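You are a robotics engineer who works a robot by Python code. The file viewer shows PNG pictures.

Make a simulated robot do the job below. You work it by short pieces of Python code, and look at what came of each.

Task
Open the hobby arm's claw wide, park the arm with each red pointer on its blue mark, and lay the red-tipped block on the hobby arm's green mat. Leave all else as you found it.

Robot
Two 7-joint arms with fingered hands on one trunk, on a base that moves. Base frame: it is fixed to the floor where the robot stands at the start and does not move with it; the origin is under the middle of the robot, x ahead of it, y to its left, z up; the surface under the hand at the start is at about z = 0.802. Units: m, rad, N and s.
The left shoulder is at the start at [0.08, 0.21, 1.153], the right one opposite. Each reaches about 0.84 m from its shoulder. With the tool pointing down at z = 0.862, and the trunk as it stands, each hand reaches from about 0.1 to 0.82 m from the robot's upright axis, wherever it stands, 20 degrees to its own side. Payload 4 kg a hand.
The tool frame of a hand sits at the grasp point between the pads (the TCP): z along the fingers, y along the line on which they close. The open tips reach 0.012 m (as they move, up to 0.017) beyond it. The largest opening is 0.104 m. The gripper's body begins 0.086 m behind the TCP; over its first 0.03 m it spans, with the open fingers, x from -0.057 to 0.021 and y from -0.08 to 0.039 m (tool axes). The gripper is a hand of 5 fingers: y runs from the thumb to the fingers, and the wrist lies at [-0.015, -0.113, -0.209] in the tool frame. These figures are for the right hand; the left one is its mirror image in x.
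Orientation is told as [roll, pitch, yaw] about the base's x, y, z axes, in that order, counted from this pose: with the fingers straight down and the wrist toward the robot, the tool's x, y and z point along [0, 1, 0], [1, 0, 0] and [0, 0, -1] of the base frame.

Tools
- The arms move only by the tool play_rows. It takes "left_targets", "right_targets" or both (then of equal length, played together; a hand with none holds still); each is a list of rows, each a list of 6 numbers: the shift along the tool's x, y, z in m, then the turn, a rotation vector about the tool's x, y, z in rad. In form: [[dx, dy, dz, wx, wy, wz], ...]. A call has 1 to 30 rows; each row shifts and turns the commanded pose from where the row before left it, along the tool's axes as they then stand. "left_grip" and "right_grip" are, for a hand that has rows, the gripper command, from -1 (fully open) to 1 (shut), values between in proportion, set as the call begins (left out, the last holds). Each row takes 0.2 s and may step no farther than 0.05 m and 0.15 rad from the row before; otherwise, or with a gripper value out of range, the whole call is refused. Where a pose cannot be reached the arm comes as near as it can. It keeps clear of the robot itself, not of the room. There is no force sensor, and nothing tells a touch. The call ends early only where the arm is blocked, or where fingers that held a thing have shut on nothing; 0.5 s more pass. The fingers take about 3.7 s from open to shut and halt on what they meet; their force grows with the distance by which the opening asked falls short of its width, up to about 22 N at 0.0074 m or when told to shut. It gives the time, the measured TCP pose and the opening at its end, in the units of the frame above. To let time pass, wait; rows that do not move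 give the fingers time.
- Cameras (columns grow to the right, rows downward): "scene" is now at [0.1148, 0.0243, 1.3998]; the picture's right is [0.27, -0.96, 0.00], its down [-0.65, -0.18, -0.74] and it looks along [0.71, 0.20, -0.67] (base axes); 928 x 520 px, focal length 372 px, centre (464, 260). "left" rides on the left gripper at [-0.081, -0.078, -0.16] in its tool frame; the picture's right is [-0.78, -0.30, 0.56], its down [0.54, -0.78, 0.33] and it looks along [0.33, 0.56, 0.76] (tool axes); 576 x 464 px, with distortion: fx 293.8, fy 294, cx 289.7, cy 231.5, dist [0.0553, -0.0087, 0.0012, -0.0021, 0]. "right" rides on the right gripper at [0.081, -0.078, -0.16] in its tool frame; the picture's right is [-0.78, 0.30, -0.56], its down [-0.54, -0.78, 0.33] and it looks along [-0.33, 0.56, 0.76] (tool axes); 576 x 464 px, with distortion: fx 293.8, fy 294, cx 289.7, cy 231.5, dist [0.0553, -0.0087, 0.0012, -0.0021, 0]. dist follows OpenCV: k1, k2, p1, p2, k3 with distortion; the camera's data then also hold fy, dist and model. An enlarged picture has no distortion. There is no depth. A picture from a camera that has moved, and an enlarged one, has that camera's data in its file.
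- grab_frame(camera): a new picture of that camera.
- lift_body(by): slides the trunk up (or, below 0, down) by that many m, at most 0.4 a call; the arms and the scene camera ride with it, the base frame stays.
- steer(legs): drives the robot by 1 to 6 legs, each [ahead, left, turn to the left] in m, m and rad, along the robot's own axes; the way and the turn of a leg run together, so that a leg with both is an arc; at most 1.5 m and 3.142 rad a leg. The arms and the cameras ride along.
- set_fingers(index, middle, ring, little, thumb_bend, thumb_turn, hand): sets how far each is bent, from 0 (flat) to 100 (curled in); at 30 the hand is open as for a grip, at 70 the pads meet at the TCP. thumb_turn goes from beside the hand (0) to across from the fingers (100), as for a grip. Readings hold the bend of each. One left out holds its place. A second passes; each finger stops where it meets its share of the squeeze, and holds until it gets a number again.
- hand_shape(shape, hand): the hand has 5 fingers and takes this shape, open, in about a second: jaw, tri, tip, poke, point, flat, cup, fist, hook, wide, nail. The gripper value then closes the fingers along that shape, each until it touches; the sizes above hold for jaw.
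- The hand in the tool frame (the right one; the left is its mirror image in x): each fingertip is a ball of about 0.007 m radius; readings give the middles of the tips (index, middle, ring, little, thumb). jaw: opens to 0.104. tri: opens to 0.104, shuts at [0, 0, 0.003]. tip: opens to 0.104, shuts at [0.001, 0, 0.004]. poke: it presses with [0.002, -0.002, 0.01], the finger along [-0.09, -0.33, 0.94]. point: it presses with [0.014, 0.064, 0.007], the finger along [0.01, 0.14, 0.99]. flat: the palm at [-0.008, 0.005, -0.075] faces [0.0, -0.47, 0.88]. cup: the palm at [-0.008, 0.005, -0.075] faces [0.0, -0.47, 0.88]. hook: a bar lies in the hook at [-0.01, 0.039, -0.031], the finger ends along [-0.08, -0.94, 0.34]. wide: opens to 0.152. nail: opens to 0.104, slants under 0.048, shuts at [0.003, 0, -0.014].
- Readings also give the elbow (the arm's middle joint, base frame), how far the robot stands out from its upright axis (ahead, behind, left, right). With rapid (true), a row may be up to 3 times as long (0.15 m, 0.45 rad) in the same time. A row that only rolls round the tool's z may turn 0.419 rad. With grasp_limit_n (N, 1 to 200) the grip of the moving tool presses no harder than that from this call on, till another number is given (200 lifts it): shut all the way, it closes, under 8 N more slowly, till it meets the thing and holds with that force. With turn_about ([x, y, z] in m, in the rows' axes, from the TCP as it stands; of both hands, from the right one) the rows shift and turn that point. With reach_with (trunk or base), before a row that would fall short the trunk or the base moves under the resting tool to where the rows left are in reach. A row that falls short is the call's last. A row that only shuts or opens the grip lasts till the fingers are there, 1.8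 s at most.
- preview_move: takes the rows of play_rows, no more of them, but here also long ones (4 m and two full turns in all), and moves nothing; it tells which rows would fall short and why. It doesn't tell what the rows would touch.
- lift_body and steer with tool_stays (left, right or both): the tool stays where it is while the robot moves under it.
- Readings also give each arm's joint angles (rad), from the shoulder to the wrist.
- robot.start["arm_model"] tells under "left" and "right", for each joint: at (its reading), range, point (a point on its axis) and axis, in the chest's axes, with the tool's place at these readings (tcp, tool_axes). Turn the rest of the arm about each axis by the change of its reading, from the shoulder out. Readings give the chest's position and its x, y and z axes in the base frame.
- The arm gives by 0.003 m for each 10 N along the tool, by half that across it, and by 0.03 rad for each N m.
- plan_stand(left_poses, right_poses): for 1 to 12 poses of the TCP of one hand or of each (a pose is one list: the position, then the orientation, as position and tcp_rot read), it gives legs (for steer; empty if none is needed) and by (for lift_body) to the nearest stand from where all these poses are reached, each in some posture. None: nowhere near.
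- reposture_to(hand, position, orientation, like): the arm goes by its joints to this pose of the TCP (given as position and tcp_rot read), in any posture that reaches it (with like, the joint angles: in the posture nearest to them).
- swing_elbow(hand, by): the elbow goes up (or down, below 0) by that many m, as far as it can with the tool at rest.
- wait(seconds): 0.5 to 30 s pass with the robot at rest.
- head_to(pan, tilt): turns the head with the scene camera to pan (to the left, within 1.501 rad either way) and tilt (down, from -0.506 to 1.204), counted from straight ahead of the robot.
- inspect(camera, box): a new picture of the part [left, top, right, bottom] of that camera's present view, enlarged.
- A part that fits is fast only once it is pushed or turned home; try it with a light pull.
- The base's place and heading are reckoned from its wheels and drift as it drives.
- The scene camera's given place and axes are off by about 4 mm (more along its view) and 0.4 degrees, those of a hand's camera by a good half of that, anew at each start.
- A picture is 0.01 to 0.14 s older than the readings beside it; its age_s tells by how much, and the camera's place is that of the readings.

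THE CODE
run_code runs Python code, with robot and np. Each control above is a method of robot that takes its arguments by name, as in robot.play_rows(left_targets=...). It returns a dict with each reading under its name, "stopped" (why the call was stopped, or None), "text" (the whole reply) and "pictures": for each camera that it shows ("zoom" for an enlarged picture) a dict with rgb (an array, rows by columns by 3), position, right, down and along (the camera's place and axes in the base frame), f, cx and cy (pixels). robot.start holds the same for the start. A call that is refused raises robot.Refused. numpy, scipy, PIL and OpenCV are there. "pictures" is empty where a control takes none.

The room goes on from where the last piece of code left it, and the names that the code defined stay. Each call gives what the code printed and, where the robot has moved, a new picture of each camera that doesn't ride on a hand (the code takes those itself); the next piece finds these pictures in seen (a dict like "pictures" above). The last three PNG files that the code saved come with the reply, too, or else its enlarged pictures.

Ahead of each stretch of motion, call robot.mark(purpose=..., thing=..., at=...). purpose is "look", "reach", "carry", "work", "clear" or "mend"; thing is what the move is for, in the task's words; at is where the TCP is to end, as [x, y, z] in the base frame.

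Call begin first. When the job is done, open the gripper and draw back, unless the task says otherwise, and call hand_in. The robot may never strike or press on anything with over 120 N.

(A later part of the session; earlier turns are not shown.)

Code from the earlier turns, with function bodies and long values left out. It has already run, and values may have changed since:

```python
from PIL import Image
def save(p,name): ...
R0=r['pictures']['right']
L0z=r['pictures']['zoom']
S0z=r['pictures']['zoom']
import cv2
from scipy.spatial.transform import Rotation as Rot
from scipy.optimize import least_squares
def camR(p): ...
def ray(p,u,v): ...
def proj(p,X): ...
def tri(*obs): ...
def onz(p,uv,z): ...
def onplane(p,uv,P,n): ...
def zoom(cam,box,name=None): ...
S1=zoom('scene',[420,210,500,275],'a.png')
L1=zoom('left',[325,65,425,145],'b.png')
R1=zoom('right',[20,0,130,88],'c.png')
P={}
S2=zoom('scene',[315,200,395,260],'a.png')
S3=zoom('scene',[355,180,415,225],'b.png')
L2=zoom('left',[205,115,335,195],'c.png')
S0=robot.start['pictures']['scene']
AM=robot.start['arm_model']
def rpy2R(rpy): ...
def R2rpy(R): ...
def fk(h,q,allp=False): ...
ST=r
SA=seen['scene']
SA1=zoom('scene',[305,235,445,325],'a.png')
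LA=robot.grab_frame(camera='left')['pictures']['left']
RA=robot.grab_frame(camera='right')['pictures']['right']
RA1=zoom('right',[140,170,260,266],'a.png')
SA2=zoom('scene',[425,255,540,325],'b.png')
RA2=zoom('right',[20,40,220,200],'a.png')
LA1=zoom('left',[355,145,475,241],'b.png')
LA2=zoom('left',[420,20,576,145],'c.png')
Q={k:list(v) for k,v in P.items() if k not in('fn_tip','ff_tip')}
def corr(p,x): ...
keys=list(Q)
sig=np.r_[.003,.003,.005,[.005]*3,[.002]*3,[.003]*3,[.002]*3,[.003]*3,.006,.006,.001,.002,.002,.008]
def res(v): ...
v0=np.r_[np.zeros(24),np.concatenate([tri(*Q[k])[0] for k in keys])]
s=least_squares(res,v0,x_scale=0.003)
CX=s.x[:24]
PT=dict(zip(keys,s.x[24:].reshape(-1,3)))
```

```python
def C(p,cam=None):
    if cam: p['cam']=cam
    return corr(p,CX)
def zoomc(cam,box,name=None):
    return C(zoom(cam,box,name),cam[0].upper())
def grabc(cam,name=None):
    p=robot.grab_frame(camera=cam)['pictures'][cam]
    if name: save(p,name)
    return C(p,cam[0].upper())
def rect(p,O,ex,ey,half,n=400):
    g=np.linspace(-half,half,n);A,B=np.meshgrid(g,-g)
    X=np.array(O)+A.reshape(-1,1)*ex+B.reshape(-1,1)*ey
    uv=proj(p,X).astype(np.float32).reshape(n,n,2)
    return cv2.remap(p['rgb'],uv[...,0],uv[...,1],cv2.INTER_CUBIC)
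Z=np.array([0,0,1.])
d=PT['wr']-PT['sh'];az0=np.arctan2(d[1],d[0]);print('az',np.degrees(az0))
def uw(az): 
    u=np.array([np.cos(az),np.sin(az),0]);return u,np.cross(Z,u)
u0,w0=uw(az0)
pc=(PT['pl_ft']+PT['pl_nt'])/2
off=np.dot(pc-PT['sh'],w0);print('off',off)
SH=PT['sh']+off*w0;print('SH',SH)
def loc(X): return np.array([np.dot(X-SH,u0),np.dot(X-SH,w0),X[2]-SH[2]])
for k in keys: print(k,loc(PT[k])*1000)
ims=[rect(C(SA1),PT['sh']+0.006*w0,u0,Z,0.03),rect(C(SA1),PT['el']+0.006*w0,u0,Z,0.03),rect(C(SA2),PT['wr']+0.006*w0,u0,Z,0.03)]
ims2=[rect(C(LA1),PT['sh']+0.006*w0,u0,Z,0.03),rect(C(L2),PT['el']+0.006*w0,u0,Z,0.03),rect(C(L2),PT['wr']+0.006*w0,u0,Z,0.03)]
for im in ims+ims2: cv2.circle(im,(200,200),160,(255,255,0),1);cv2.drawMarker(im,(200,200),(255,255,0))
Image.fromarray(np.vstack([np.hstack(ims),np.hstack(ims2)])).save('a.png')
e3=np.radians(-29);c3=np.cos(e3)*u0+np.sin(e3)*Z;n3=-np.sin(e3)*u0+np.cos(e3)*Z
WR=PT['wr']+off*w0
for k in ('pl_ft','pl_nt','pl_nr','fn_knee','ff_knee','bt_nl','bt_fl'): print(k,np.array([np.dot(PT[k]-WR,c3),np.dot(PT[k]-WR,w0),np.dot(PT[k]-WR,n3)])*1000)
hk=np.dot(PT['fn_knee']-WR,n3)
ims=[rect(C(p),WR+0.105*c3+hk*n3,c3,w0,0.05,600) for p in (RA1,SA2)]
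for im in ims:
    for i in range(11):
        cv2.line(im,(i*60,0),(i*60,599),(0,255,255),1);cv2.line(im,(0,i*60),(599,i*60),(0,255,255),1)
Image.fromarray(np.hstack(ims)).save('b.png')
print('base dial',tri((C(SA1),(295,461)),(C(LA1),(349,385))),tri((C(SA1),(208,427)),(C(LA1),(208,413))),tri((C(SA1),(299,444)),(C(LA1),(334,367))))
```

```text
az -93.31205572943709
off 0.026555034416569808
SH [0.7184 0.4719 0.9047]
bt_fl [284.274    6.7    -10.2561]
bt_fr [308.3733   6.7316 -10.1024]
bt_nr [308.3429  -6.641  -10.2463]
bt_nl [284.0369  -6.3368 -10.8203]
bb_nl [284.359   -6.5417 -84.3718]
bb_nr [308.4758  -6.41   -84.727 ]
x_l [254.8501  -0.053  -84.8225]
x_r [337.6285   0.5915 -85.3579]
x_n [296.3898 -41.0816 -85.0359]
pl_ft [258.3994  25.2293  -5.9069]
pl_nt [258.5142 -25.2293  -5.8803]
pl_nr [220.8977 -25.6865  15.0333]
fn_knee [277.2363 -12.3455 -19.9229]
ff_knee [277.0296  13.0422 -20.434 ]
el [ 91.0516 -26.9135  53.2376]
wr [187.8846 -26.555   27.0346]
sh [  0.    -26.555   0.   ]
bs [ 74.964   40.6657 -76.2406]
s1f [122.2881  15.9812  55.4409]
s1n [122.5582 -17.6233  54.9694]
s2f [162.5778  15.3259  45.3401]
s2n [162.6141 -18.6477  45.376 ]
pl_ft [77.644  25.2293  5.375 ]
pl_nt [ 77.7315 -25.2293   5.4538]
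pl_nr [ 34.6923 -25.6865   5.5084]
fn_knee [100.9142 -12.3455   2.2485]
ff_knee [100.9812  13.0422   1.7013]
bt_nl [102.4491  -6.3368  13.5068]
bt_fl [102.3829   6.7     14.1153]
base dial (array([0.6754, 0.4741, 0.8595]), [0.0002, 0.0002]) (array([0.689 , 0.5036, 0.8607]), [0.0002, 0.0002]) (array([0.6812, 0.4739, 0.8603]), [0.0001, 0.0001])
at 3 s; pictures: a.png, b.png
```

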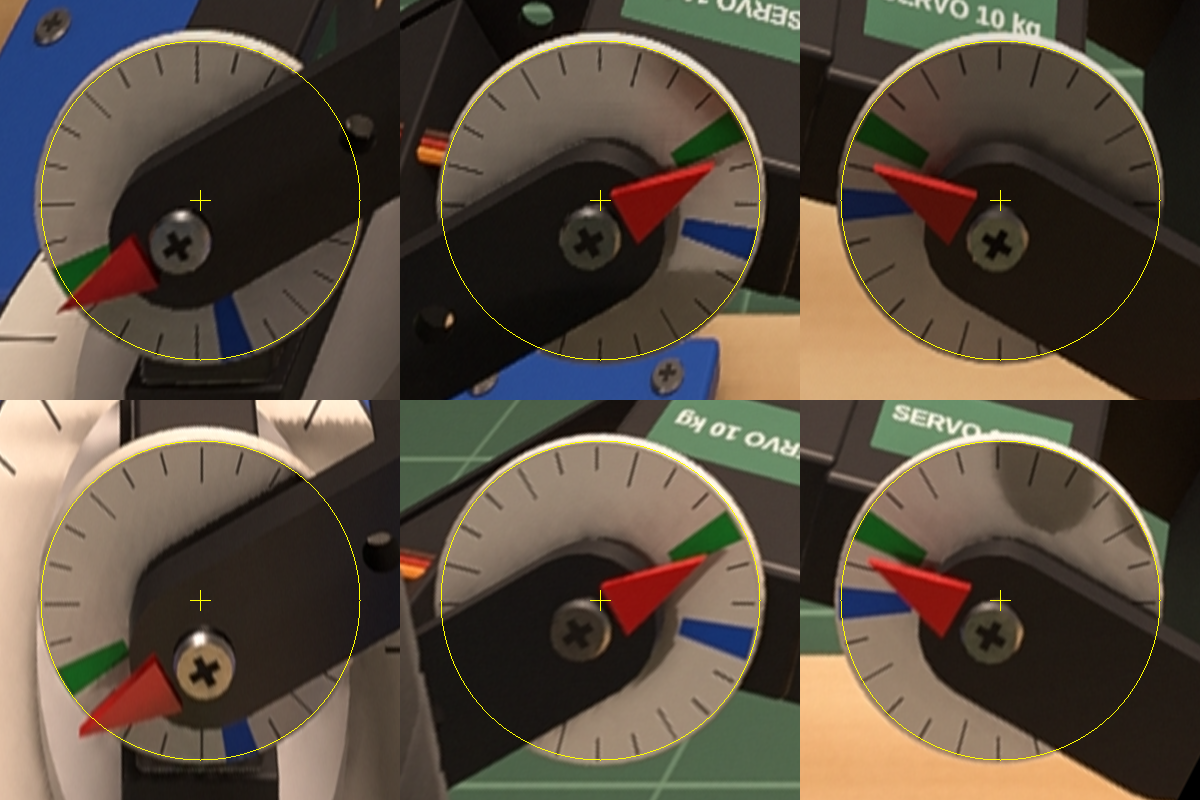

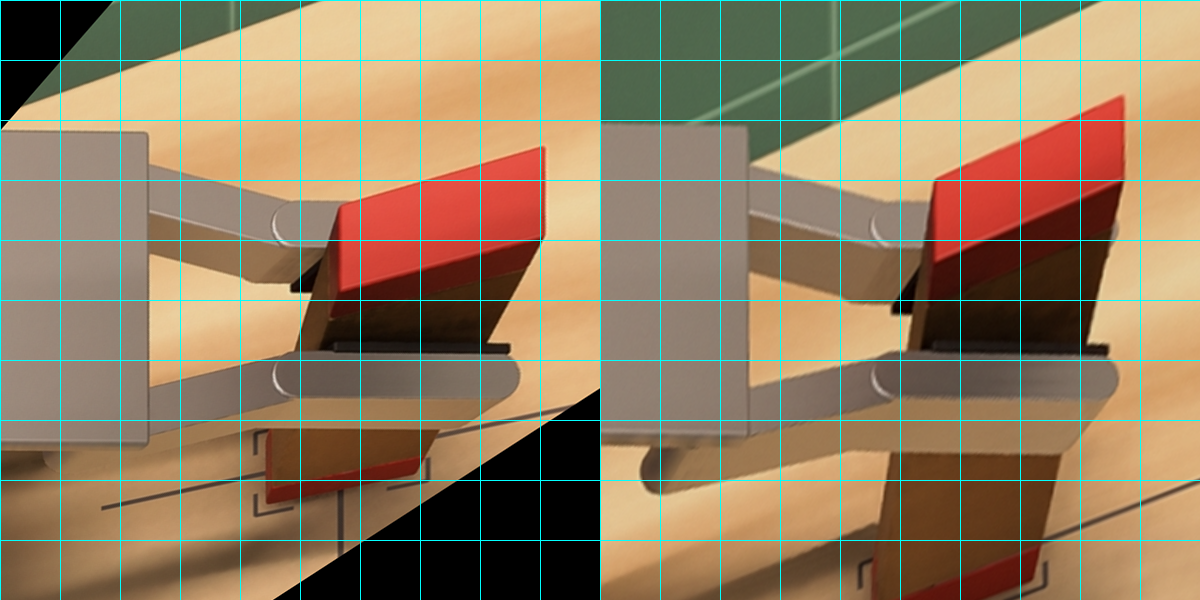

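```python
L1_,L2_=0.1053,0.1002
def dirs(az,el):
    u,w=uw(az);return np.cos(el)*u+np.sin(el)*Z,w,-np.sin(el)*u+np.cos(el)*Z
def hobby(b,s,e,wr):
    az=az0+np.radians(b)
    c1,w,n1=dirs(az,np.radians(s));c2,_,n2=dirs(az,np.radians(s+e));c3,_,n3=dirs(az,np.radians(s+e+wr))
    E=SH+L1_*c1;W=E+L2_*c2
    return dict(E=E,W=W,w=w,c1=c1,n1=n1,c2=c2,n2=n2,c3=c3,n3=n3)
def Ryz(y,z):
    z=z/np.linalg.norm(z);y=y-np.dot(y,z)*z;y/=np.linalg.norm(y);return np.c_[np.cross(y,z),y,z]
def lgrip(b,s,e,lean,along=0.052):
    H=hobby(b,s,e,0);l=np.radians(lean)
    return H['E']+along*H['c2'],Ryz(H['w'],-np.cos(l)*H['n2']+np.sin(l)*H['c2'])
def ik(h,T,R,stand,q0,wm=0.02):
    x,y,hd,zc=stand;D=Rot.from_euler('z',hd).as_matrix();Tc=D.T@(T-np.array([x,y,zc]));Rc=D.T@R
    rg=np.array(AM[h]['range']);mid=rg.mean(1);hw=(rg[:,1]-rg[:,0])/2
    def f(q):
        t,A=fk(h,q);return np.r_[(t-Tc)*10,Rot.from_matrix(A@Rc.T).as_rotvec()*2,wm*((q-mid)/hw)**3,0.01*(q-q0)]
    s=least_squares(f,np.clip(q0,rg[:,0]+1e-3,rg[:,1]-1e-3),bounds=(rg[:,0],rg[:,1]),max_nfev=40)
    q=s.x;t,A,pts=fk(h,q,True)
    return q,np.linalg.norm(s.fun[:6]),np.min(np.minimum(q-rg[:,0],rg[:,1]-q)),pts@D.T+np.array([x,y,zc])
import time;t0=time.time()
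path=[(0,30,-45),(0,30,0),(0,70,0),(0,105,0),(-22,105,0),(-45,105,0)]
for stand in [(0.138,0.281,-0.062,1.152),(0.22,0.48,-0.062,1.20),(0.24,0.50,-0.3,1.20)]:
    print(stand);q=np.array(ST['left_joint angles'])
    for pp in path:
        q,er,mg,pts=ik('left',*lgrip(*pp,8),stand,q);print('  ',pp,q.round(2),round(er,3),round(mg,2),pts[3].round(2),pts[5].round(2))
print(time.time()-t0)
zoom('scene',[170,170,290,320],'a.png');zoom('right',[270,160,390,256],'b.png')
```

```text
(0.138, 0.281, -0.062, 1.152)
   (0, 30, -45) [ 0.35  1.19 -1.14  1.55  0.54 -1.66  0.85] 0.0 0.34 [0.49 0.58 1.03] [0.6  0.33 1.15]
   (0, 30, 0) [ 0.68  0.94 -0.92  1.65  0.98 -1.26  0.79] 0.0 0.75 [0.41 0.63 0.97] [0.61 0.48 1.14]
   (0, 70, 0) [ 0.81  0.74 -0.59  1.46  1.59 -1.21  0.5 ] 0.0 0.8 [0.36 0.62 0.92] [0.61 0.63 1.08]
   (0, 105, 0) [ 0.71  0.62 -0.24  1.12  2.   -1.34  0.33] 0.0 0.67 [0.35 0.58 0.9 ] [0.62 0.71 0.96]
   (-22, 105, 0) [ 0.57  1.   -0.2   0.46  2.05 -1.77  0.2 ] 0.001 0.24 [0.44 0.61 0.97] [0.71 0.73 0.96]
   (-45, 105, 0) [ 0.47  1.25 -1.11  0.03  2.86 -2.01  0.11] 0.406 0.0 [0.48 0.61 1.05] [0.75 0.71 0.97]
(0.22, 0.48, -0.062, 1.2)
   (0, 30, -45) [-0.26  1.15 -1.14  1.27  0.36 -1.74  1.19] 0.0 0.27 [0.57 0.61 1.07] [0.6  0.33 1.15]
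   (0, 30, 0) [ 0.16  0.78 -0.98  1.71  0.42 -1.25  1.28] 0.0 0.76 [0.51 0.72 0.98] [0.61 0.48 1.14]
   (0, 70, 0) [ 0.51  0.36 -0.75  1.84  1.04 -0.88  0.8 ] 0.0 0.72 [0.39 0.74 0.91] [0.61 0.63 1.08]
   (0, 105, 0) [ 0.56  0.13 -0.47  1.59  1.92 -0.95  0.19] 0.0 0.94 [0.32 0.7  0.9 ] [0.62 0.71 0.96]
   (-22, 105, 0) [ 0.42  0.45 -0.39  1.21  2.05 -1.31  0.23] 0.0 0.69 [0.41 0.73 0.92] [0.71 0.73 0.96]
   (-45, 105, 0) [ 0.23  0.82 -0.34  0.64  2.12 -1.73  0.16] 0.0 0.28 [0.51 0.72 0.98] [0.81 0.71 0.96]
(0.24, 0.5, -0.3, 1.2)
   (0, 30, -45) [ 0.01  1.19 -1.31  1.48  0.49 -1.86  1.41] 0.0 0.15 [0.65 0.62 1.09] [0.6  0.33 1.15]
   (0, 30, 0) [ 0.52  0.8  -1.24  1.94  0.36 -1.32  1.51] 0.0 0.63 [0.58 0.74 0.99] [0.61 0.48 1.14]
   (0, 70, 0) [ 0.9   0.11 -0.83  2.08  0.95 -1.    0.75] 0.0 0.49 [0.38 0.7  0.9 ] [0.61 0.63 1.08]
   (0, 105, 0) [ 1.   -0.12 -0.52  1.8   1.8  -1.11  0.23] 0.0 0.77 [0.33 0.65 0.9 ] [0.62 0.71 0.96]
   (-22, 105, 0) [ 0.85  0.24 -0.5   1.48  1.99 -1.35  0.31] 0.0 0.66 [0.42 0.71 0.91] [0.71 0.73 0.96]
   (-45, 105, 0) [ 0.66  0.58 -0.51  1.05  2.16 -1.64  0.28] 0.0 0.37 [0.51 0.74 0.94] [0.81 0.71 0.96]
0.46579670906066895
at 3 s; pictures: a.png, b.png
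```

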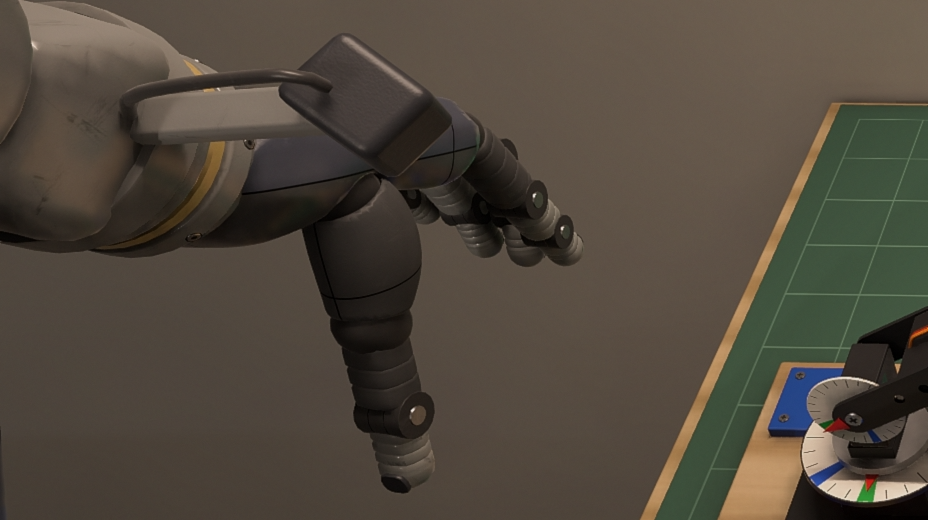

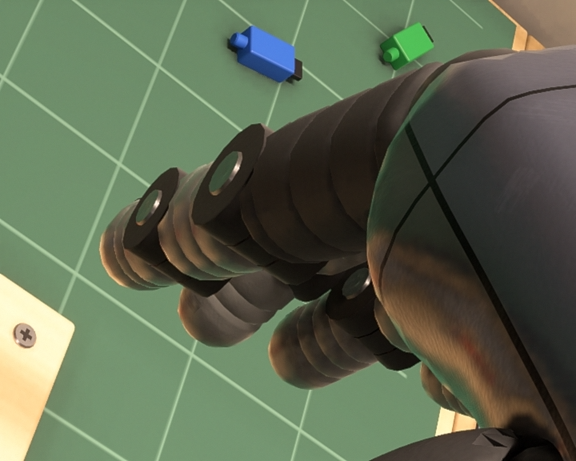

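```python
from scipy.spatial.transform import Slerp
def pose(h,r=None):
    r=r or ST;return np.array(r[h+'_position'],float),rpy2R(r[h+'_tcp_rot'])
def tips(h,r=None):
    r=r or ST;T,R=pose(h,r);return T+np.array(r[h+'_fingertips'])@R.T
def rows_of(p0,ps):
    out=[];T,R=p0
    for T1,R1_ in ps:
        out.append([float(v) for v in np.r_[R.T@(T1-T),Rot.from_matrix(R.T@R1_).as_rotvec()]]);T,R=T1,R1_
    return out
def seg(p0,p1,n=None,v=0.035,a=0.12,ease=False):
    rv=Rot.from_matrix(p0[1].T@p1[1]).as_rotvec()
    if n is None: n=int(max(1,np.ceil(np.linalg.norm(p1[0]-p0[0])/v),np.ceil(np.linalg.norm(rv)/a)))
    ss=np.arange(1,n+1)/n
    if ease: ss=0.5*ss+0.5*(3*ss**2-2*ss**3)
    return [(p0[0]+(p1[0]-p0[0])*s,p0[1]@Rot.from_rotvec(rv*s).as_matrix()) for s in ss]
CMD={h:pose(h) for h in('left','right')}
def show(r,hs=('left','right')):
    print('t',r['t'],'stopped',r['stopped'])
    for h in hs:
        T,R=pose(h,r)
        print(h,T,np.array(r[h+'_tcp_rot']),'err mm',((T-CMD[h][0])*1000).round(1),'deg',np.degrees(Rot.from_matrix(R@CMD[h][1].T).as_rotvec()).round(2),'w',r[h+'_width'],'bend',r[h+'_bend'],'q',r[h+'_joint angles'])
def play(left=None,right=None,preview=False,**kw):
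    global ST
    a={}
    n=max(len(left or []),len(right or []))
    for h,ps in(('left',left),('right',right)):
        if ps: a[h+'_targets']=rows_of(CMD[h],list(ps)+[ps[-1]]*(n-len(ps)))
    if preview:
        r=robot.preview_move(**a);print(r['text']);return r
    r=robot.play_rows(**a,**kw);ST=r
    for h,ps in(('left',left),('right',right)):
        if ps: CMD[h]=ps[-1] if not r['stopped'] else pose(h,r)
    show(r,[h for h,ps in(('left',left),('right',right)) if ps])
    if r['stopped']: print(r['text'])
    return r
def overlay(p,Xs,rad=0.007,name=None,col=(0,255,255),im=None):
    im=p['rgb'].copy() if im is None else im
    for X in np.atleast_2d(Xs):
        uv=proj(p,X)[0];dz=np.dot(X-p['position'],p['along'])
        cv2.circle(im,(int(round(uv[0])),int(round(uv[1]))),max(2,int(rad*p['f']/dz)),col,1)
    if name: Image.fromarray(im).save(name)
    return im
overlay(zoomc('scene',[190,210,290,320]),tips('left'),name='a.png')
overlay(zoomc('right',[270,160,390,256]),tips('right'),name='b.png')
overlay(zoomc('left',[210,160,330,256]),tips('left'),name='c.png')
LG=lgrip(0,30.3,-45.4,12,0.046)
LP=(LG[0]-0.07*LG[1][:,2],LG[1]);print(LG,R2rpy(LG[1]))
play(left=seg(CMD['left'],LP)+seg(LP,LG),preview=True)
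```

```text
(array([0.7106, 0.3368, 0.9458]), array([[ 0.0577,  0.9983,  0.0031],
       [ 0.9969, -0.0578,  0.054 ],
       [ 0.0541, -0.    , -0.9985]])) [ 0.0541 -0.     -0.0578]
every row is in reach
left fingertips at the last pose, as now bent (base frame): [[0.766, 0.327, 0.942], [0.768, 0.344, 0.942], [0.77, 0.36, 0.947], [0.768, 0.374, 0.967], [0.65, 0.339, 0.944]]
at 3 s; pictures: scene, a.png, b.png, c.png
```

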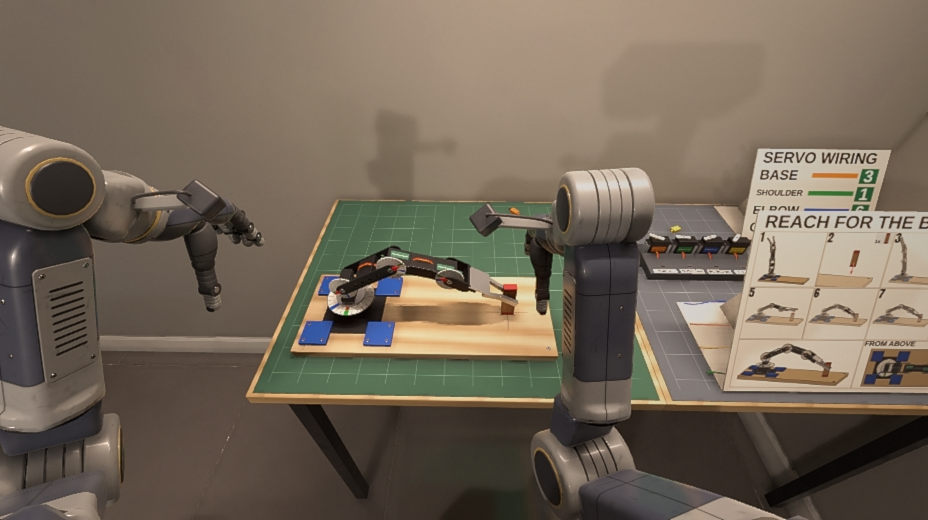

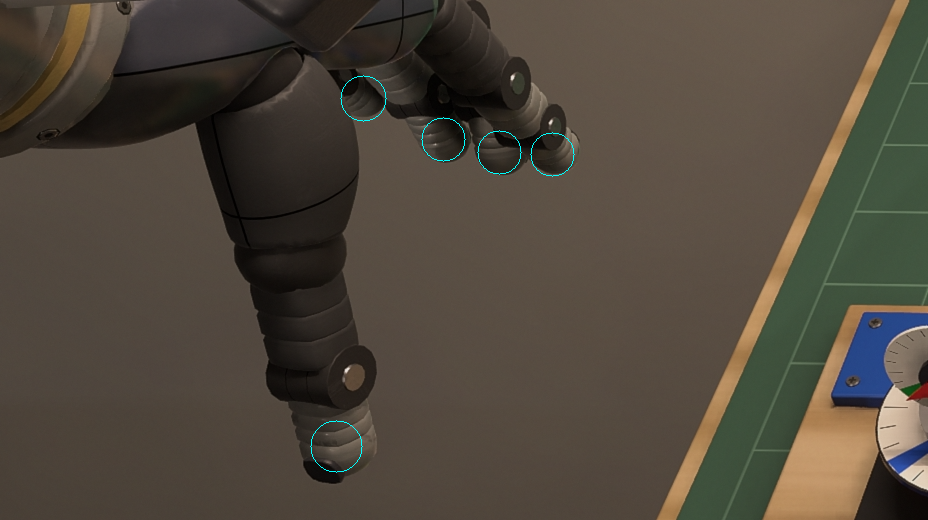

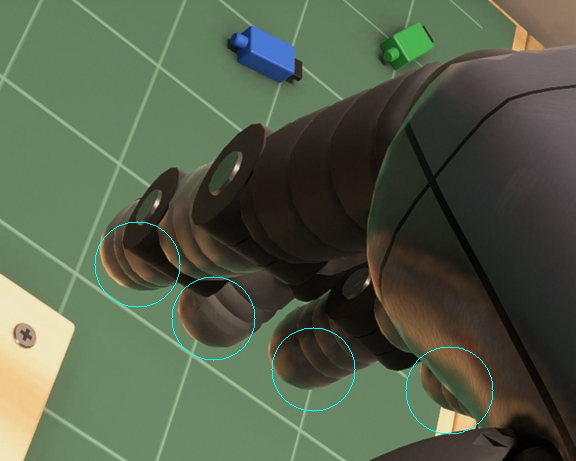

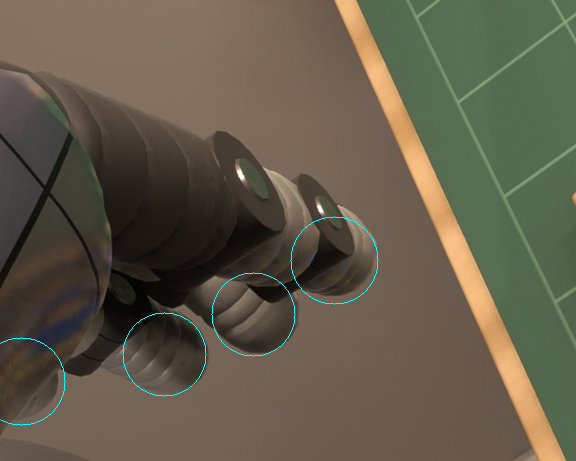

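```python
robot.mark(purpose='reach',thing="hobby arm's claw",at=[0.64,0.17,0.93])
r=robot.hand_shape(shape='point',hand='right');ST=r;show(r,['right']);print(r['right_fingertips'])
overlay(grabc('right'),tips('right'),name='a.png')
overlay(zoomc('right',[240,150,420,294]),tips('right'),name='b.png')
overlay(zoomc('scene',[460,190,600,330]),tips('right'),name='c.png')
```

```text
t 5.0 stopped None
right [0.6319 0.1541 0.9892] [-0.003  0.001 -0.064] err mm [-0.1  0.   0.1] deg [-0.   -0.06 -0.17] w 0.0 bend [24.0, 97.0, 96.0, 95.0, 97.0, 60.0] q [-0.426, 0.791, 0.136, 1.862, -0.304, -1.998, 0.08]
[[0.014, 0.0669, -0.0013], [-0.0101, -0.008, -0.0523], [-0.0248, -0.0115, -0.0567], [-0.036, -0.0111, -0.0594], [0.0179, 0.033, -0.0278]]
at 5 s; pictures: scene, a.png, b.png, c.png
```

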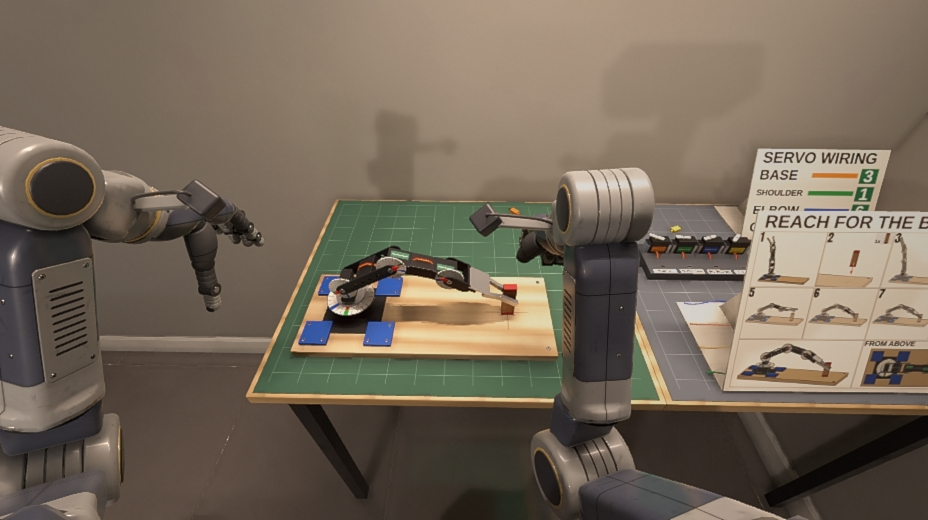

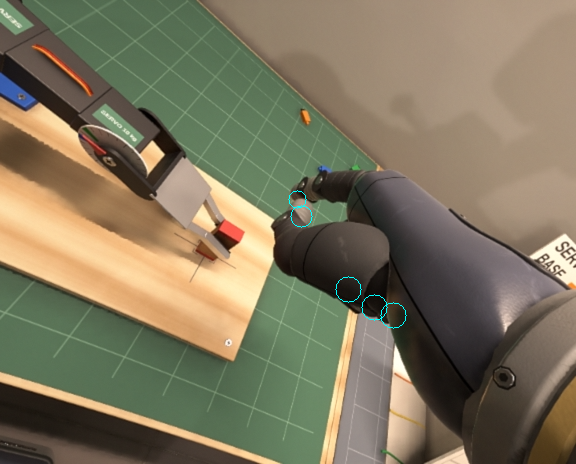

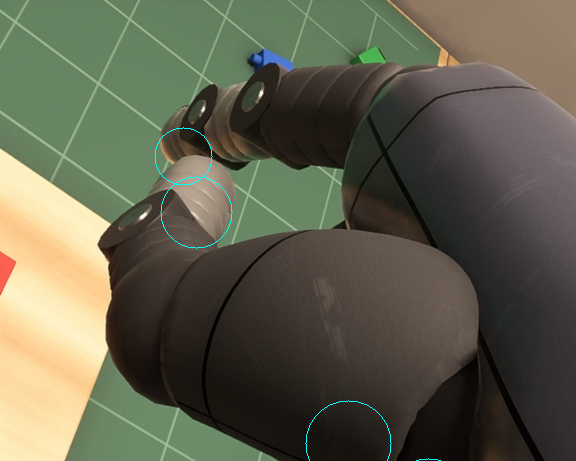

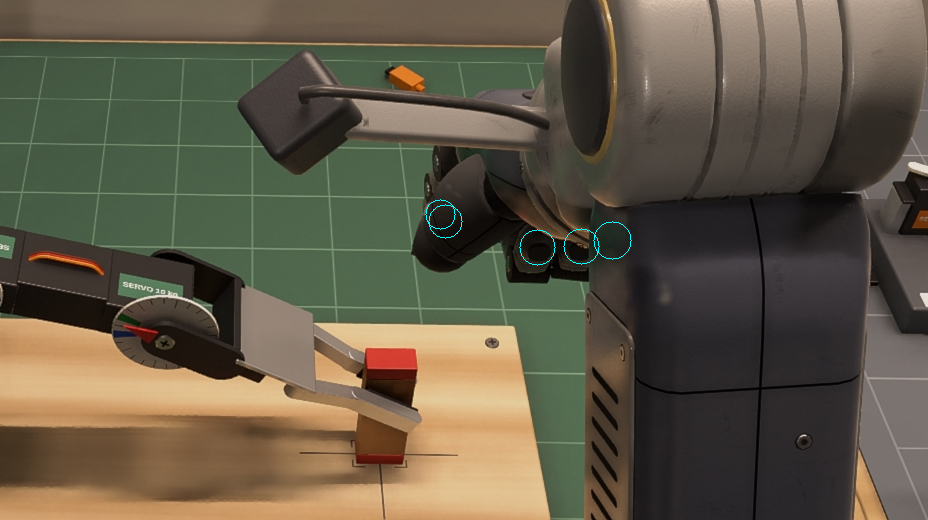

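```python
def bez(p0,p1,ctrl,n,rot_end=0.8,rot_start=0.0):
    from math import comb
    Pn=[p0[0]]+[np.array(c,float) for c in ctrl]+[p1[0]];m=len(Pn)-1
    rv=Rot.from_matrix(p0[1].T@p1[1]).as_rotvec();out=[]
    for i in range(1,n+1):
        s=i/n;s=0.4*s+0.6*(3*s*s-2*s**3)
        T=sum(comb(m,k)*s**k*(1-s)**(m-k)*Pn[k] for k in range(m+1))
        f=np.clip((i/n-rot_start)/(rot_end-rot_start),0,1);f=0.5*f+0.5*(3*f*f-2*f**3)
        out.append((T,p0[1]@Rot.from_rotvec(rv*f).as_matrix()))
    return out
def W(u,w,z): return SH+(u*u0+w*w0+z*Z)/1000
def lgrip(b,s,e,lean=10,along=0.056,up=0.007):
    H=hobby(b,s,e,0);l=np.radians(lean)
    return H['E']+along*H['c2']+up*H['n2'],Ryz(H['w'],-np.cos(l)*H['n2']+np.sin(l)*H['c2'])
IDX=np.array([0.0135,0.068,-0.002])
lr=np.radians(15);RR=Ryz(w0,-np.cos(lr)*Z-np.sin(lr)*u0)
def rpoke(X,R=RR): return X-R@IDX,R
GAP=W(268.5,0,-21.5)
LG=lgrip(0,30.3,-45.4)
RP=rpoke(GAP-0.035*RR[:,2])
lp=bez(CMD['left'],LG,[LG[0]+[0,0.02,0.12],LG[0]+[0,0,0.09]],16)
rp=bez(CMD['right'],RP,[RP[0]+[0,-0.01,0.03]],10)
print(np.array([p[0] for p in lp]));print(RP[0])
play(left=lp,right=rp,preview=True)
```

```text
[[0.6241 0.5501 1.0423]
 [0.6353 0.5232 1.0455]
 [0.6478 0.4928 1.0484]
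 [0.6604 0.4617 1.0504]
 [0.6723 0.4318 1.051 ]
 [0.6828 0.4049 1.0496]
 [0.6914 0.382  1.046 ]
 [0.6981 0.3636 1.0399]
 [0.703  0.3496 1.0315]
 [0.7063 0.3396 1.0209]
 [0.7082 0.333  1.0087]
 [0.7093 0.329  0.9955]
 [0.7098 0.3268 0.9821]
 [0.7099 0.3258 0.9694]
 [0.71   0.3254 0.9583]
 [0.71   0.3254 0.95  ]]
[0.6338 0.1863 0.9115]
every row is in reach
left fingertips at the last pose, as now bent (base frame): [[0.765, 0.315, 0.946], [0.767, 0.332, 0.946], [0.769, 0.349, 0.952], [0.767, 0.362, 0.972], [0.649, 0.328, 0.947]]
right fingertips at the last pose, as now bent (base frame): [[0.7, 0.195, 0.918], [0.623, 0.163, 0.961], [0.619, 0.148, 0.962], [0.618, 0.136, 0.962], [0.666, 0.194, 0.944]]
at 5 s; pictures: scene
```

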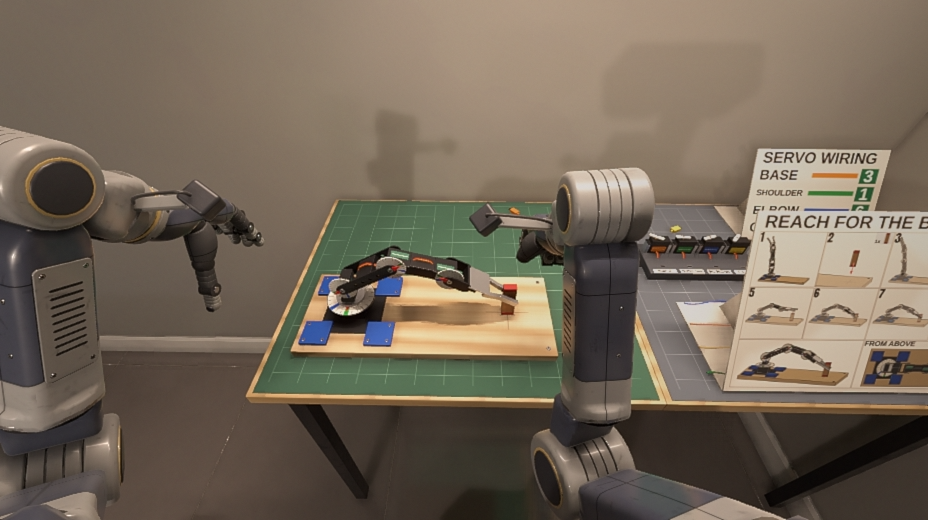

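```python
lr=np.radians(20);RR=Ryz(w0,-np.cos(lr)*Z-np.sin(lr)*u0)
GAP=W(267.0,0,-20.5);RP=rpoke(GAP-0.035*RR[:,2])
robot.mark(purpose='reach',thing="hobby arm's claw",at=[float(v) for v in RP[0]])
r=robot.set_fingers(thumb_bend=30,thumb_turn=97,hand='right');ST=r;print(r['right_fingertips'])
rp=bez(CMD['right'],RP,[RP[0]+[0,-0.01,0.03]],10)
r=play(left=lp,right=rp,left_grip=-0.35)
print(r['left_fingertips'],r['right_fingertips'],r['chest position'])
overlay(grabc('right'),tips('right'),name='a.png')
overlay(grabc('left'),tips('left'),name='b.png')
overlay(zoomc('scene',[360,220,560,340]),np.r_[tips('right'),tips('left')],name='c.png')
```

```text
[[0.0128, 0.0617, -0.0005], [-0.0099, -0.0075, -0.0581], [-0.0251, -0.0095, -0.062], [-0.0372, -0.011, -0.0647], [0.0047, -0.0598, 0.0022]]
t 11.1 stopped None
left [0.7083 0.325  0.9494] [ 0.088  0.001 -0.058] err mm [-1.7 -0.4 -0.6] deg [-0.05  0.06 -0.01] w 0.0705 bend [43.0, 43.0, 43.0, 43.0, 43.0, 99.0] q [0.389, 1.283, -1.237, 1.573, 0.665, -1.614, 0.948]
right [0.6324 0.1845 0.9145] [ 0.261  0.005 -0.06 ] err mm [-1.3 -0.3  2.9] deg [-0.03  0.29 -0.13] w 0.1077 bend [29.0, 100.0, 99.0, 99.0, 29.0, 98.0] q [-0.494, 0.518, 0.304, 1.895, -0.049, -1.709, 0.237]
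[[-0.0064, 0.0417, 0.0042], [0.0104, 0.042, 0.0046], [0.0262, 0.0432, -0.0002], [0.0428, 0.0443, -0.0132], [0.0007, -0.0431, 0.0025]] [[0.0128, 0.0617, -0.0005], [-0.0099, -0.0075, -0.0581], [-0.0251, -0.0095, -0.062], [-0.0372, -0.011, -0.0647], [0.0047, -0.0598, 0.0022]] [0.1401, 0.2792, 1.1519]
at 11 s; pictures: scene, a.png, b.png, c.png
```

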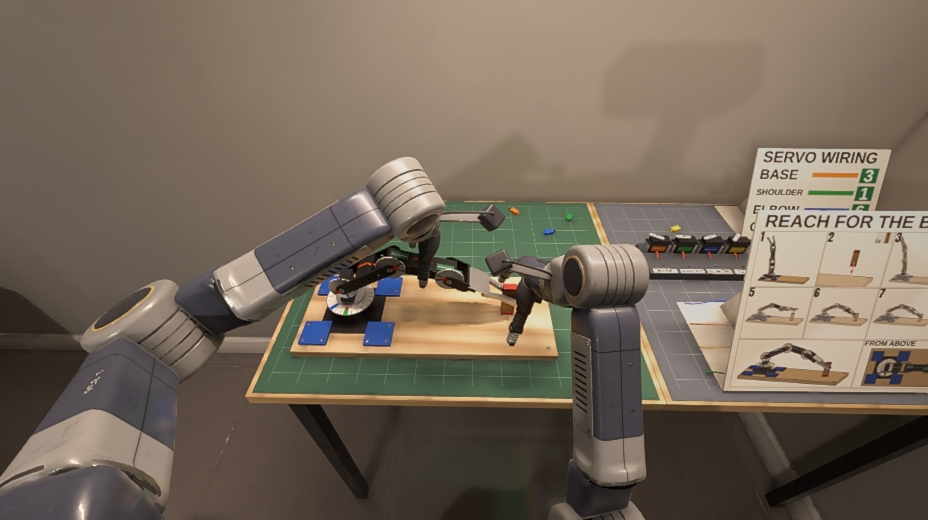

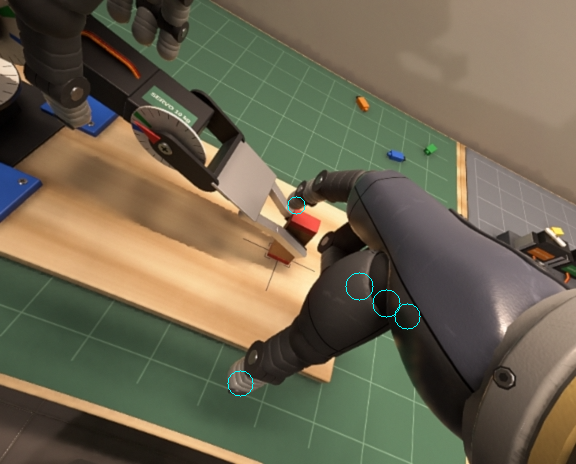

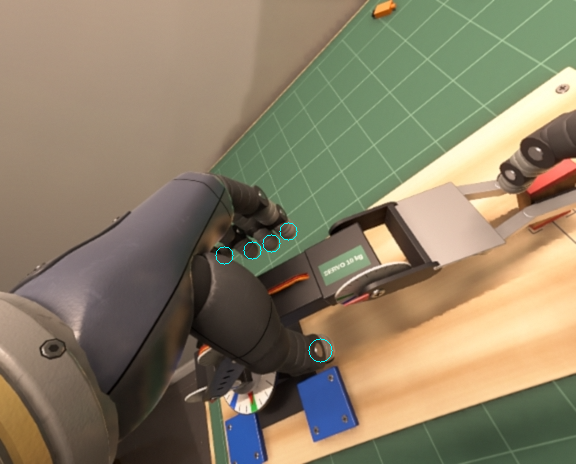

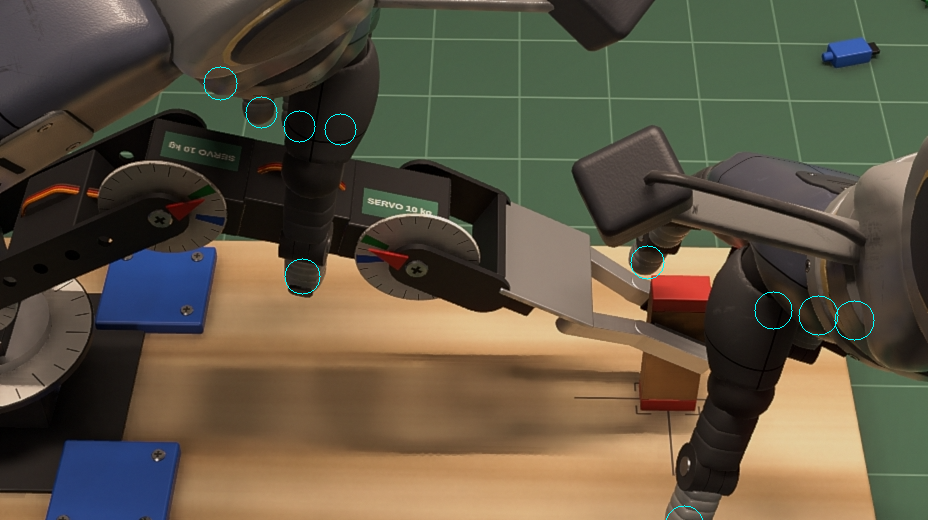

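```python
KP=np.array([PT[k] for k in ('s1f','s1n','s2f','s2n','wr','el','pl_ft','pl_nt','pl_nr','bt_fl','bt_fr','bt_nl','bt_nr','x_l','bs','fn_knee','ff_knee')])
def ov2(p,name):
    im=overlay(p,KP,rad=0.0007,col=(255,255,0));overlay(p,np.r_[tips('right')[[0,4]],tips('left')],im=im,name=name);return p
pa=ov2(zoomc('left',[260,190,460,370]),'a.png')
pb=ov2(zoomc('left',[440,130,576,260]),'b.png')
pc_=ov2(zoomc('right',[215,160,345,270]),'c.png')
```

```text
at 11 s; pictures: a.png, b.png, c.png
```

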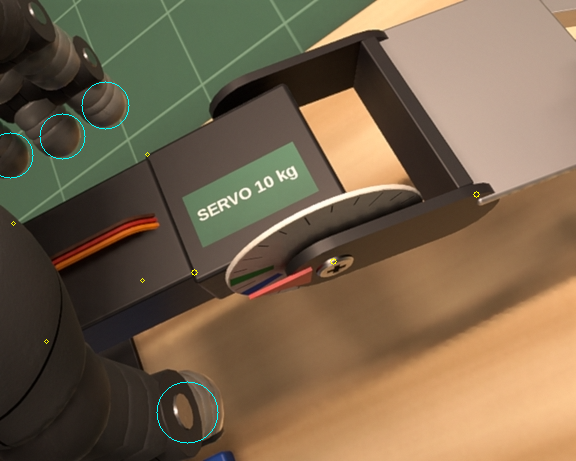

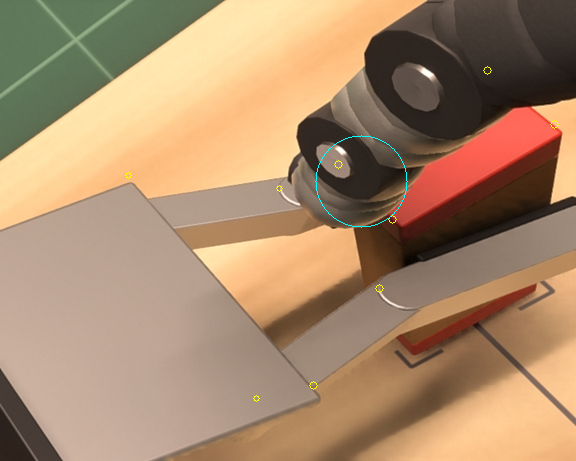

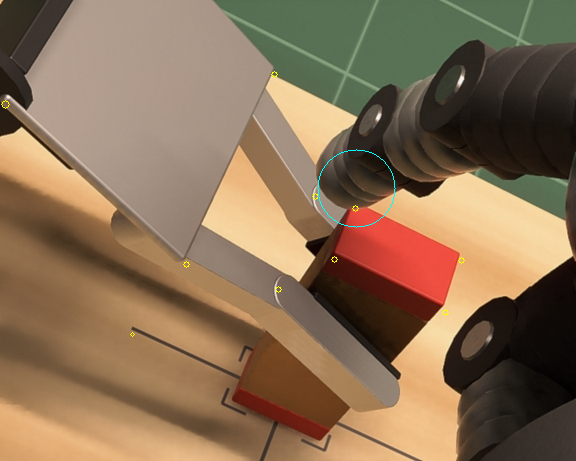

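```python
robot.mark(purpose='work',thing="hobby arm",at=[float(v) for v in LG[0]])
r=play(left=[LG],left_grip=1.0)
print(r['left_fingertips']);print(np.array([loc(t) for t in tips('left')])*1000)
pa=ov2(zoomc('scene',[360,220,560,340]),'a.png')
pb=ov2(zoomc('left',[230,190,430,370]),'b.png')
pc_=ov2(zoomc('right',[215,160,345,270]),'c.png')
```

```text
t 13.6 stopped None
left [0.7084 0.3249 0.9493] [ 0.09   0.002 -0.061] err mm [-1.6 -0.5 -0.7] deg [ 0.06  0.11 -0.18] w 0.0263 bend [61.0, 61.0, 60.0, 45.0, 58.0, 100.0] q [0.389, 1.283, -1.239, 1.573, 0.665, -1.613, 0.944]
[[-0.0054, 0.0198, 0.0031], [0.0108, 0.0187, 0.004], [0.028, 0.0207, 0.0], [0.0428, 0.0413, -0.0114], [-0.0006, -0.024, 0.0029]]
[[152.5215  18.2391  41.0328]
 [136.3027  17.192   41.5947]
 [119.5384  19.2567  47.1204]
 [105.8888  39.9257  59.7633]
 [147.619  -25.5441  41.7511]]
at 14 s; pictures: scene, a.png, b.png, c.png
```

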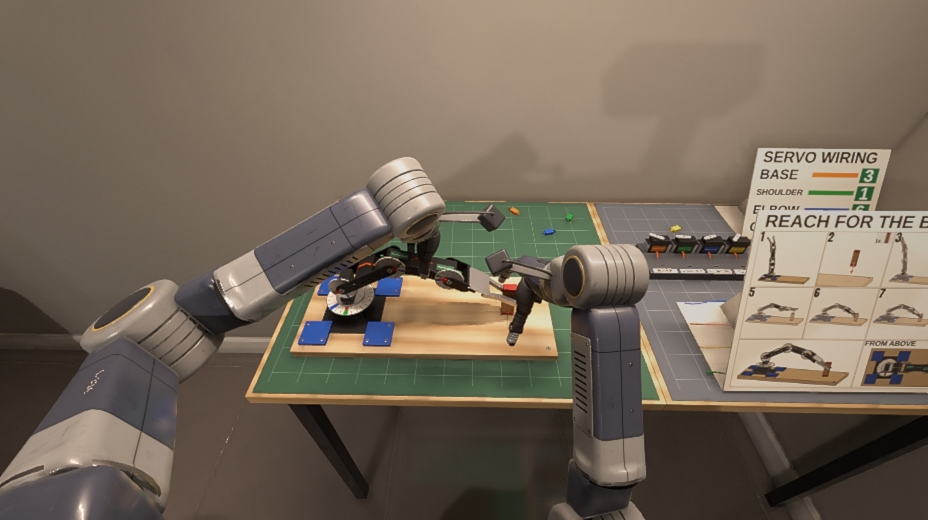

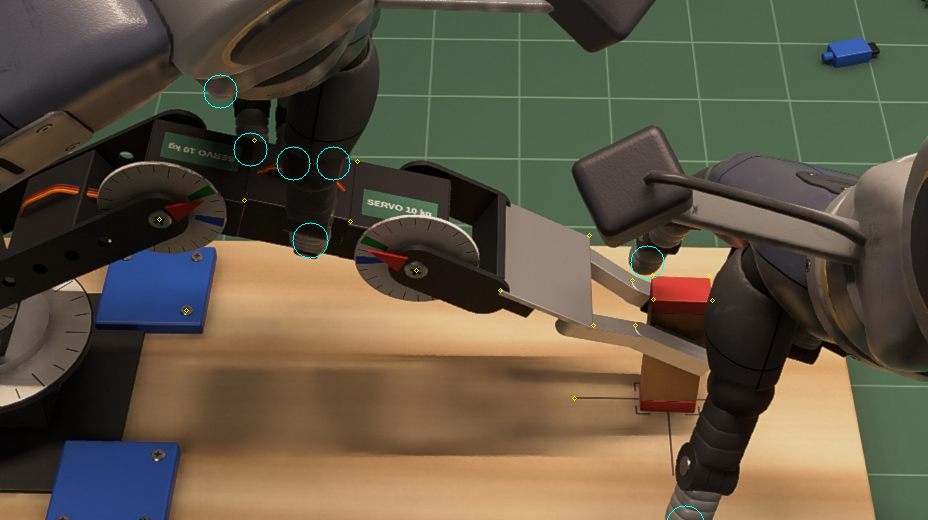

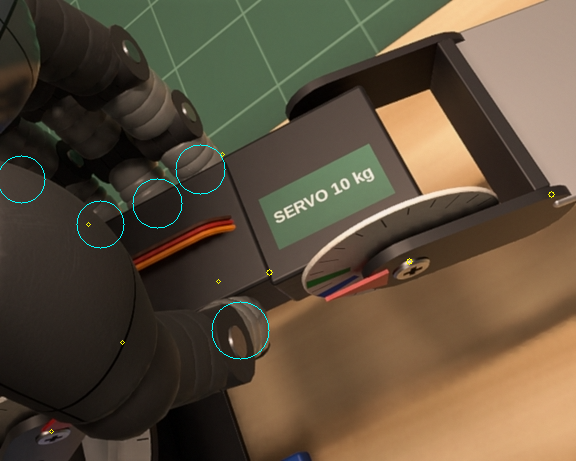

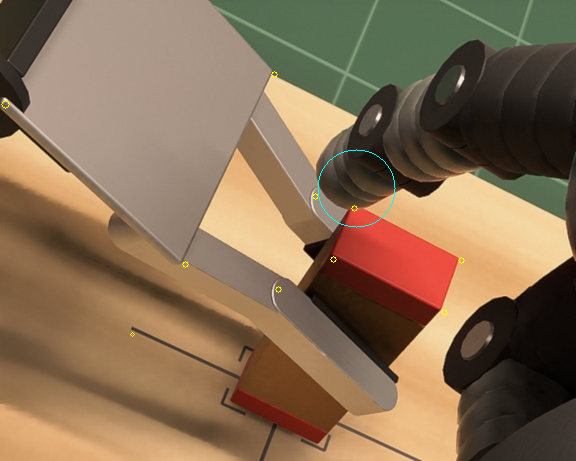

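```python
pb=zoomc('left',[440,130,576,260],'b.png')
def shifted(p,d): q=dict(p);q['position']=p['position']+np.array(d);return q
pl=shifted(pb,[0.0015,0,0]);pr=shifted(pc_,[-0.0007,0,0])
T,R=pose('right')
for n_,a,b in (('DIP',(370,120),(335,160)),('PIP',(450,85),(418,87)),('tip',(352,174),(333,187))):
    X,e=tri((pr,a),(pl,b));print(n_,loc(X)*1000,e,'tool',R.T@(X-T), 'cmd',CMD['right'][1].T@(X-CMD['right'][0]))
print(loc(tips('right')[0])*1000)
```

```text
DIP [275.4297  -9.3876  32.1503] [0.0, 0.0] tool [ 0.022   0.0598 -0.0175] cmd [ 0.022   0.0586 -0.0202]
PIP [281.632  -16.9275  54.9411] [0.0, 0.0] tool [ 0.0218  0.0521 -0.0411] cmd [ 0.0219  0.0511 -0.0438]
tip [278.0205  -3.394   10.1006] [0.0007, 0.0007] tool [0.0138 0.0659 0.0031] cmd [0.0138 0.0646 0.0005]
[279.9129  -7.5482  13.3228]
at 14 s; pictures: b.png
```

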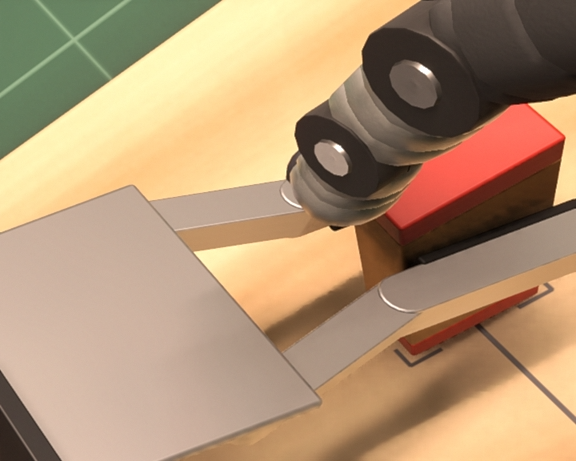

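```python
IDX=RR.T@(W(278.5,-4.5,11)-CMD['right'][0]);print(IDX)
def rpoke(X,R=None):
    R=RR if R is None else R
    return X-R@IDX,R
GAP=W(267,-0.5,-21)
robot.mark(purpose='reach',thing="hobby arm's claw",at=[float(v) for v in rpoke(GAP)[0]])
r=play(right=[rpoke(GAP-0.027*RR[:,2]-0.001*w0),rpoke(GAP-0.02*RR[:,2]),rpoke(GAP-0.014*RR[:,2])])
def clawpics():
    global pa,pb,pc_
    pa=ov2(zoomc('scene',[450,255,540,325]),'a.png')
    pb=ov2(zoomc('left',[440,130,576,260]),'b.png')
    pc_=ov2(zoomc('right',[235,130,385,270]),'c.png')
    print('idx',loc(tips('right')[0])*1000,ST['right_fingertips'][0],'L',ST['left_fingertips'][0],ST['left_fingertips'][4])
clawpics()
```

```text
[0.0136 0.0635 0.0007]
t 14.9 stopped None
right [0.6361 0.19   0.8921] [ 0.35   0.002 -0.059] err mm [-2.  -1.3 -0.7] deg [ 0.06  0.11 -0.07] w 0.1077 bend [29.0, 100.0, 99.0, 99.0, 31.0, 98.0] q [-0.496, 0.45, 0.349, 1.874, 0.049, -1.606, 0.26]
idx [274.4317  -4.1991  -7.8194] [0.0128, 0.0617, -0.0005] L [-0.0054, 0.0198, 0.0031] [-0.0006, -0.024, 0.0029]
at 15 s; pictures: scene, a.png, b.png, c.png
```

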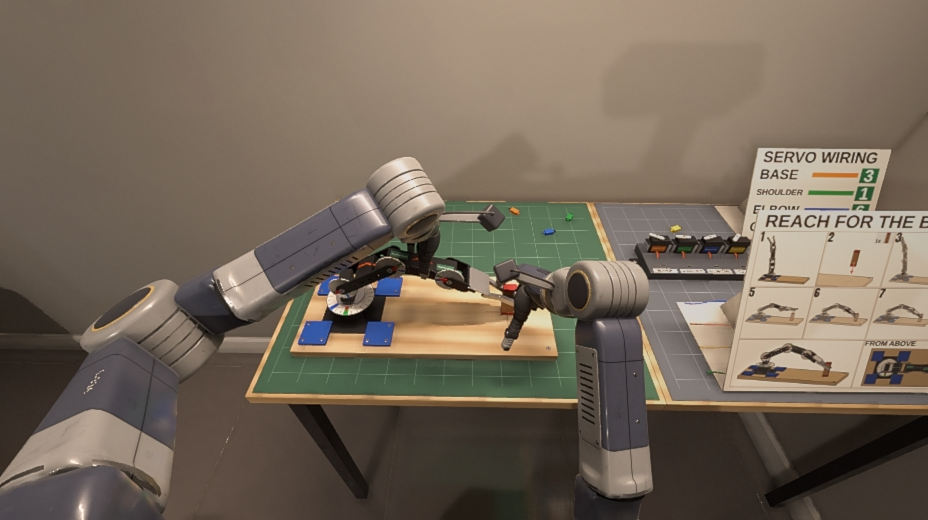

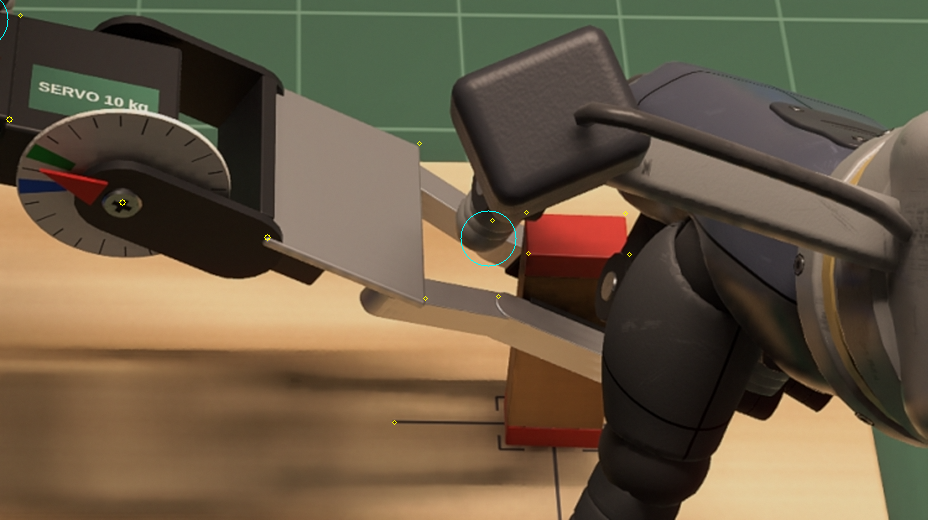

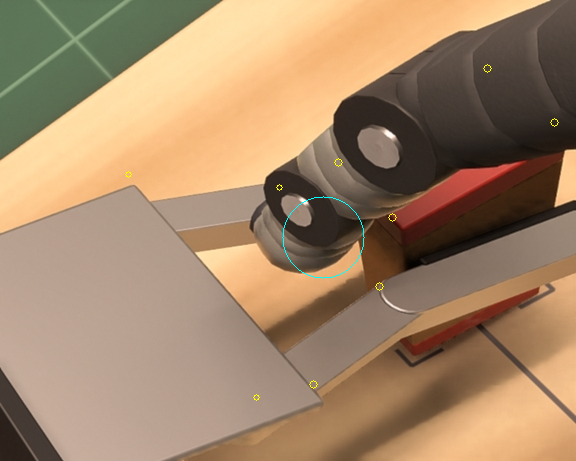

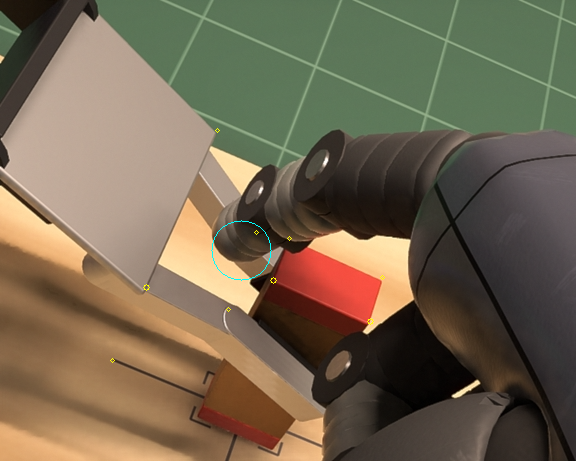

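```python
pl=shifted(pb,[0.0015,0,0]);pr=pc_
X,e=tri((pr,(239,234)),(pl,(295,232)),(pa,(485,224)));print('tip',loc(X)*1000,e)
X,e=tri((pr,(255,192)),(pl,(297,209)));print('DIP',loc(X)*1000,e)
X,e=tri((pr,(339,366)),(pa,(612,285)));print('midPIP',loc(X)*1000,e)
```

```text
tip [272.981    1.2743  -9.3681] [0.0002, 0.0009, 0.001]
DIP [271.6089  -3.7626  11.2802] [0.0003, 0.0003]
midPIP [298.9723 -39.1183  15.4687] [0.0003, 0.0003]
at 15 s; pictures: none, as the robot has not moved
```

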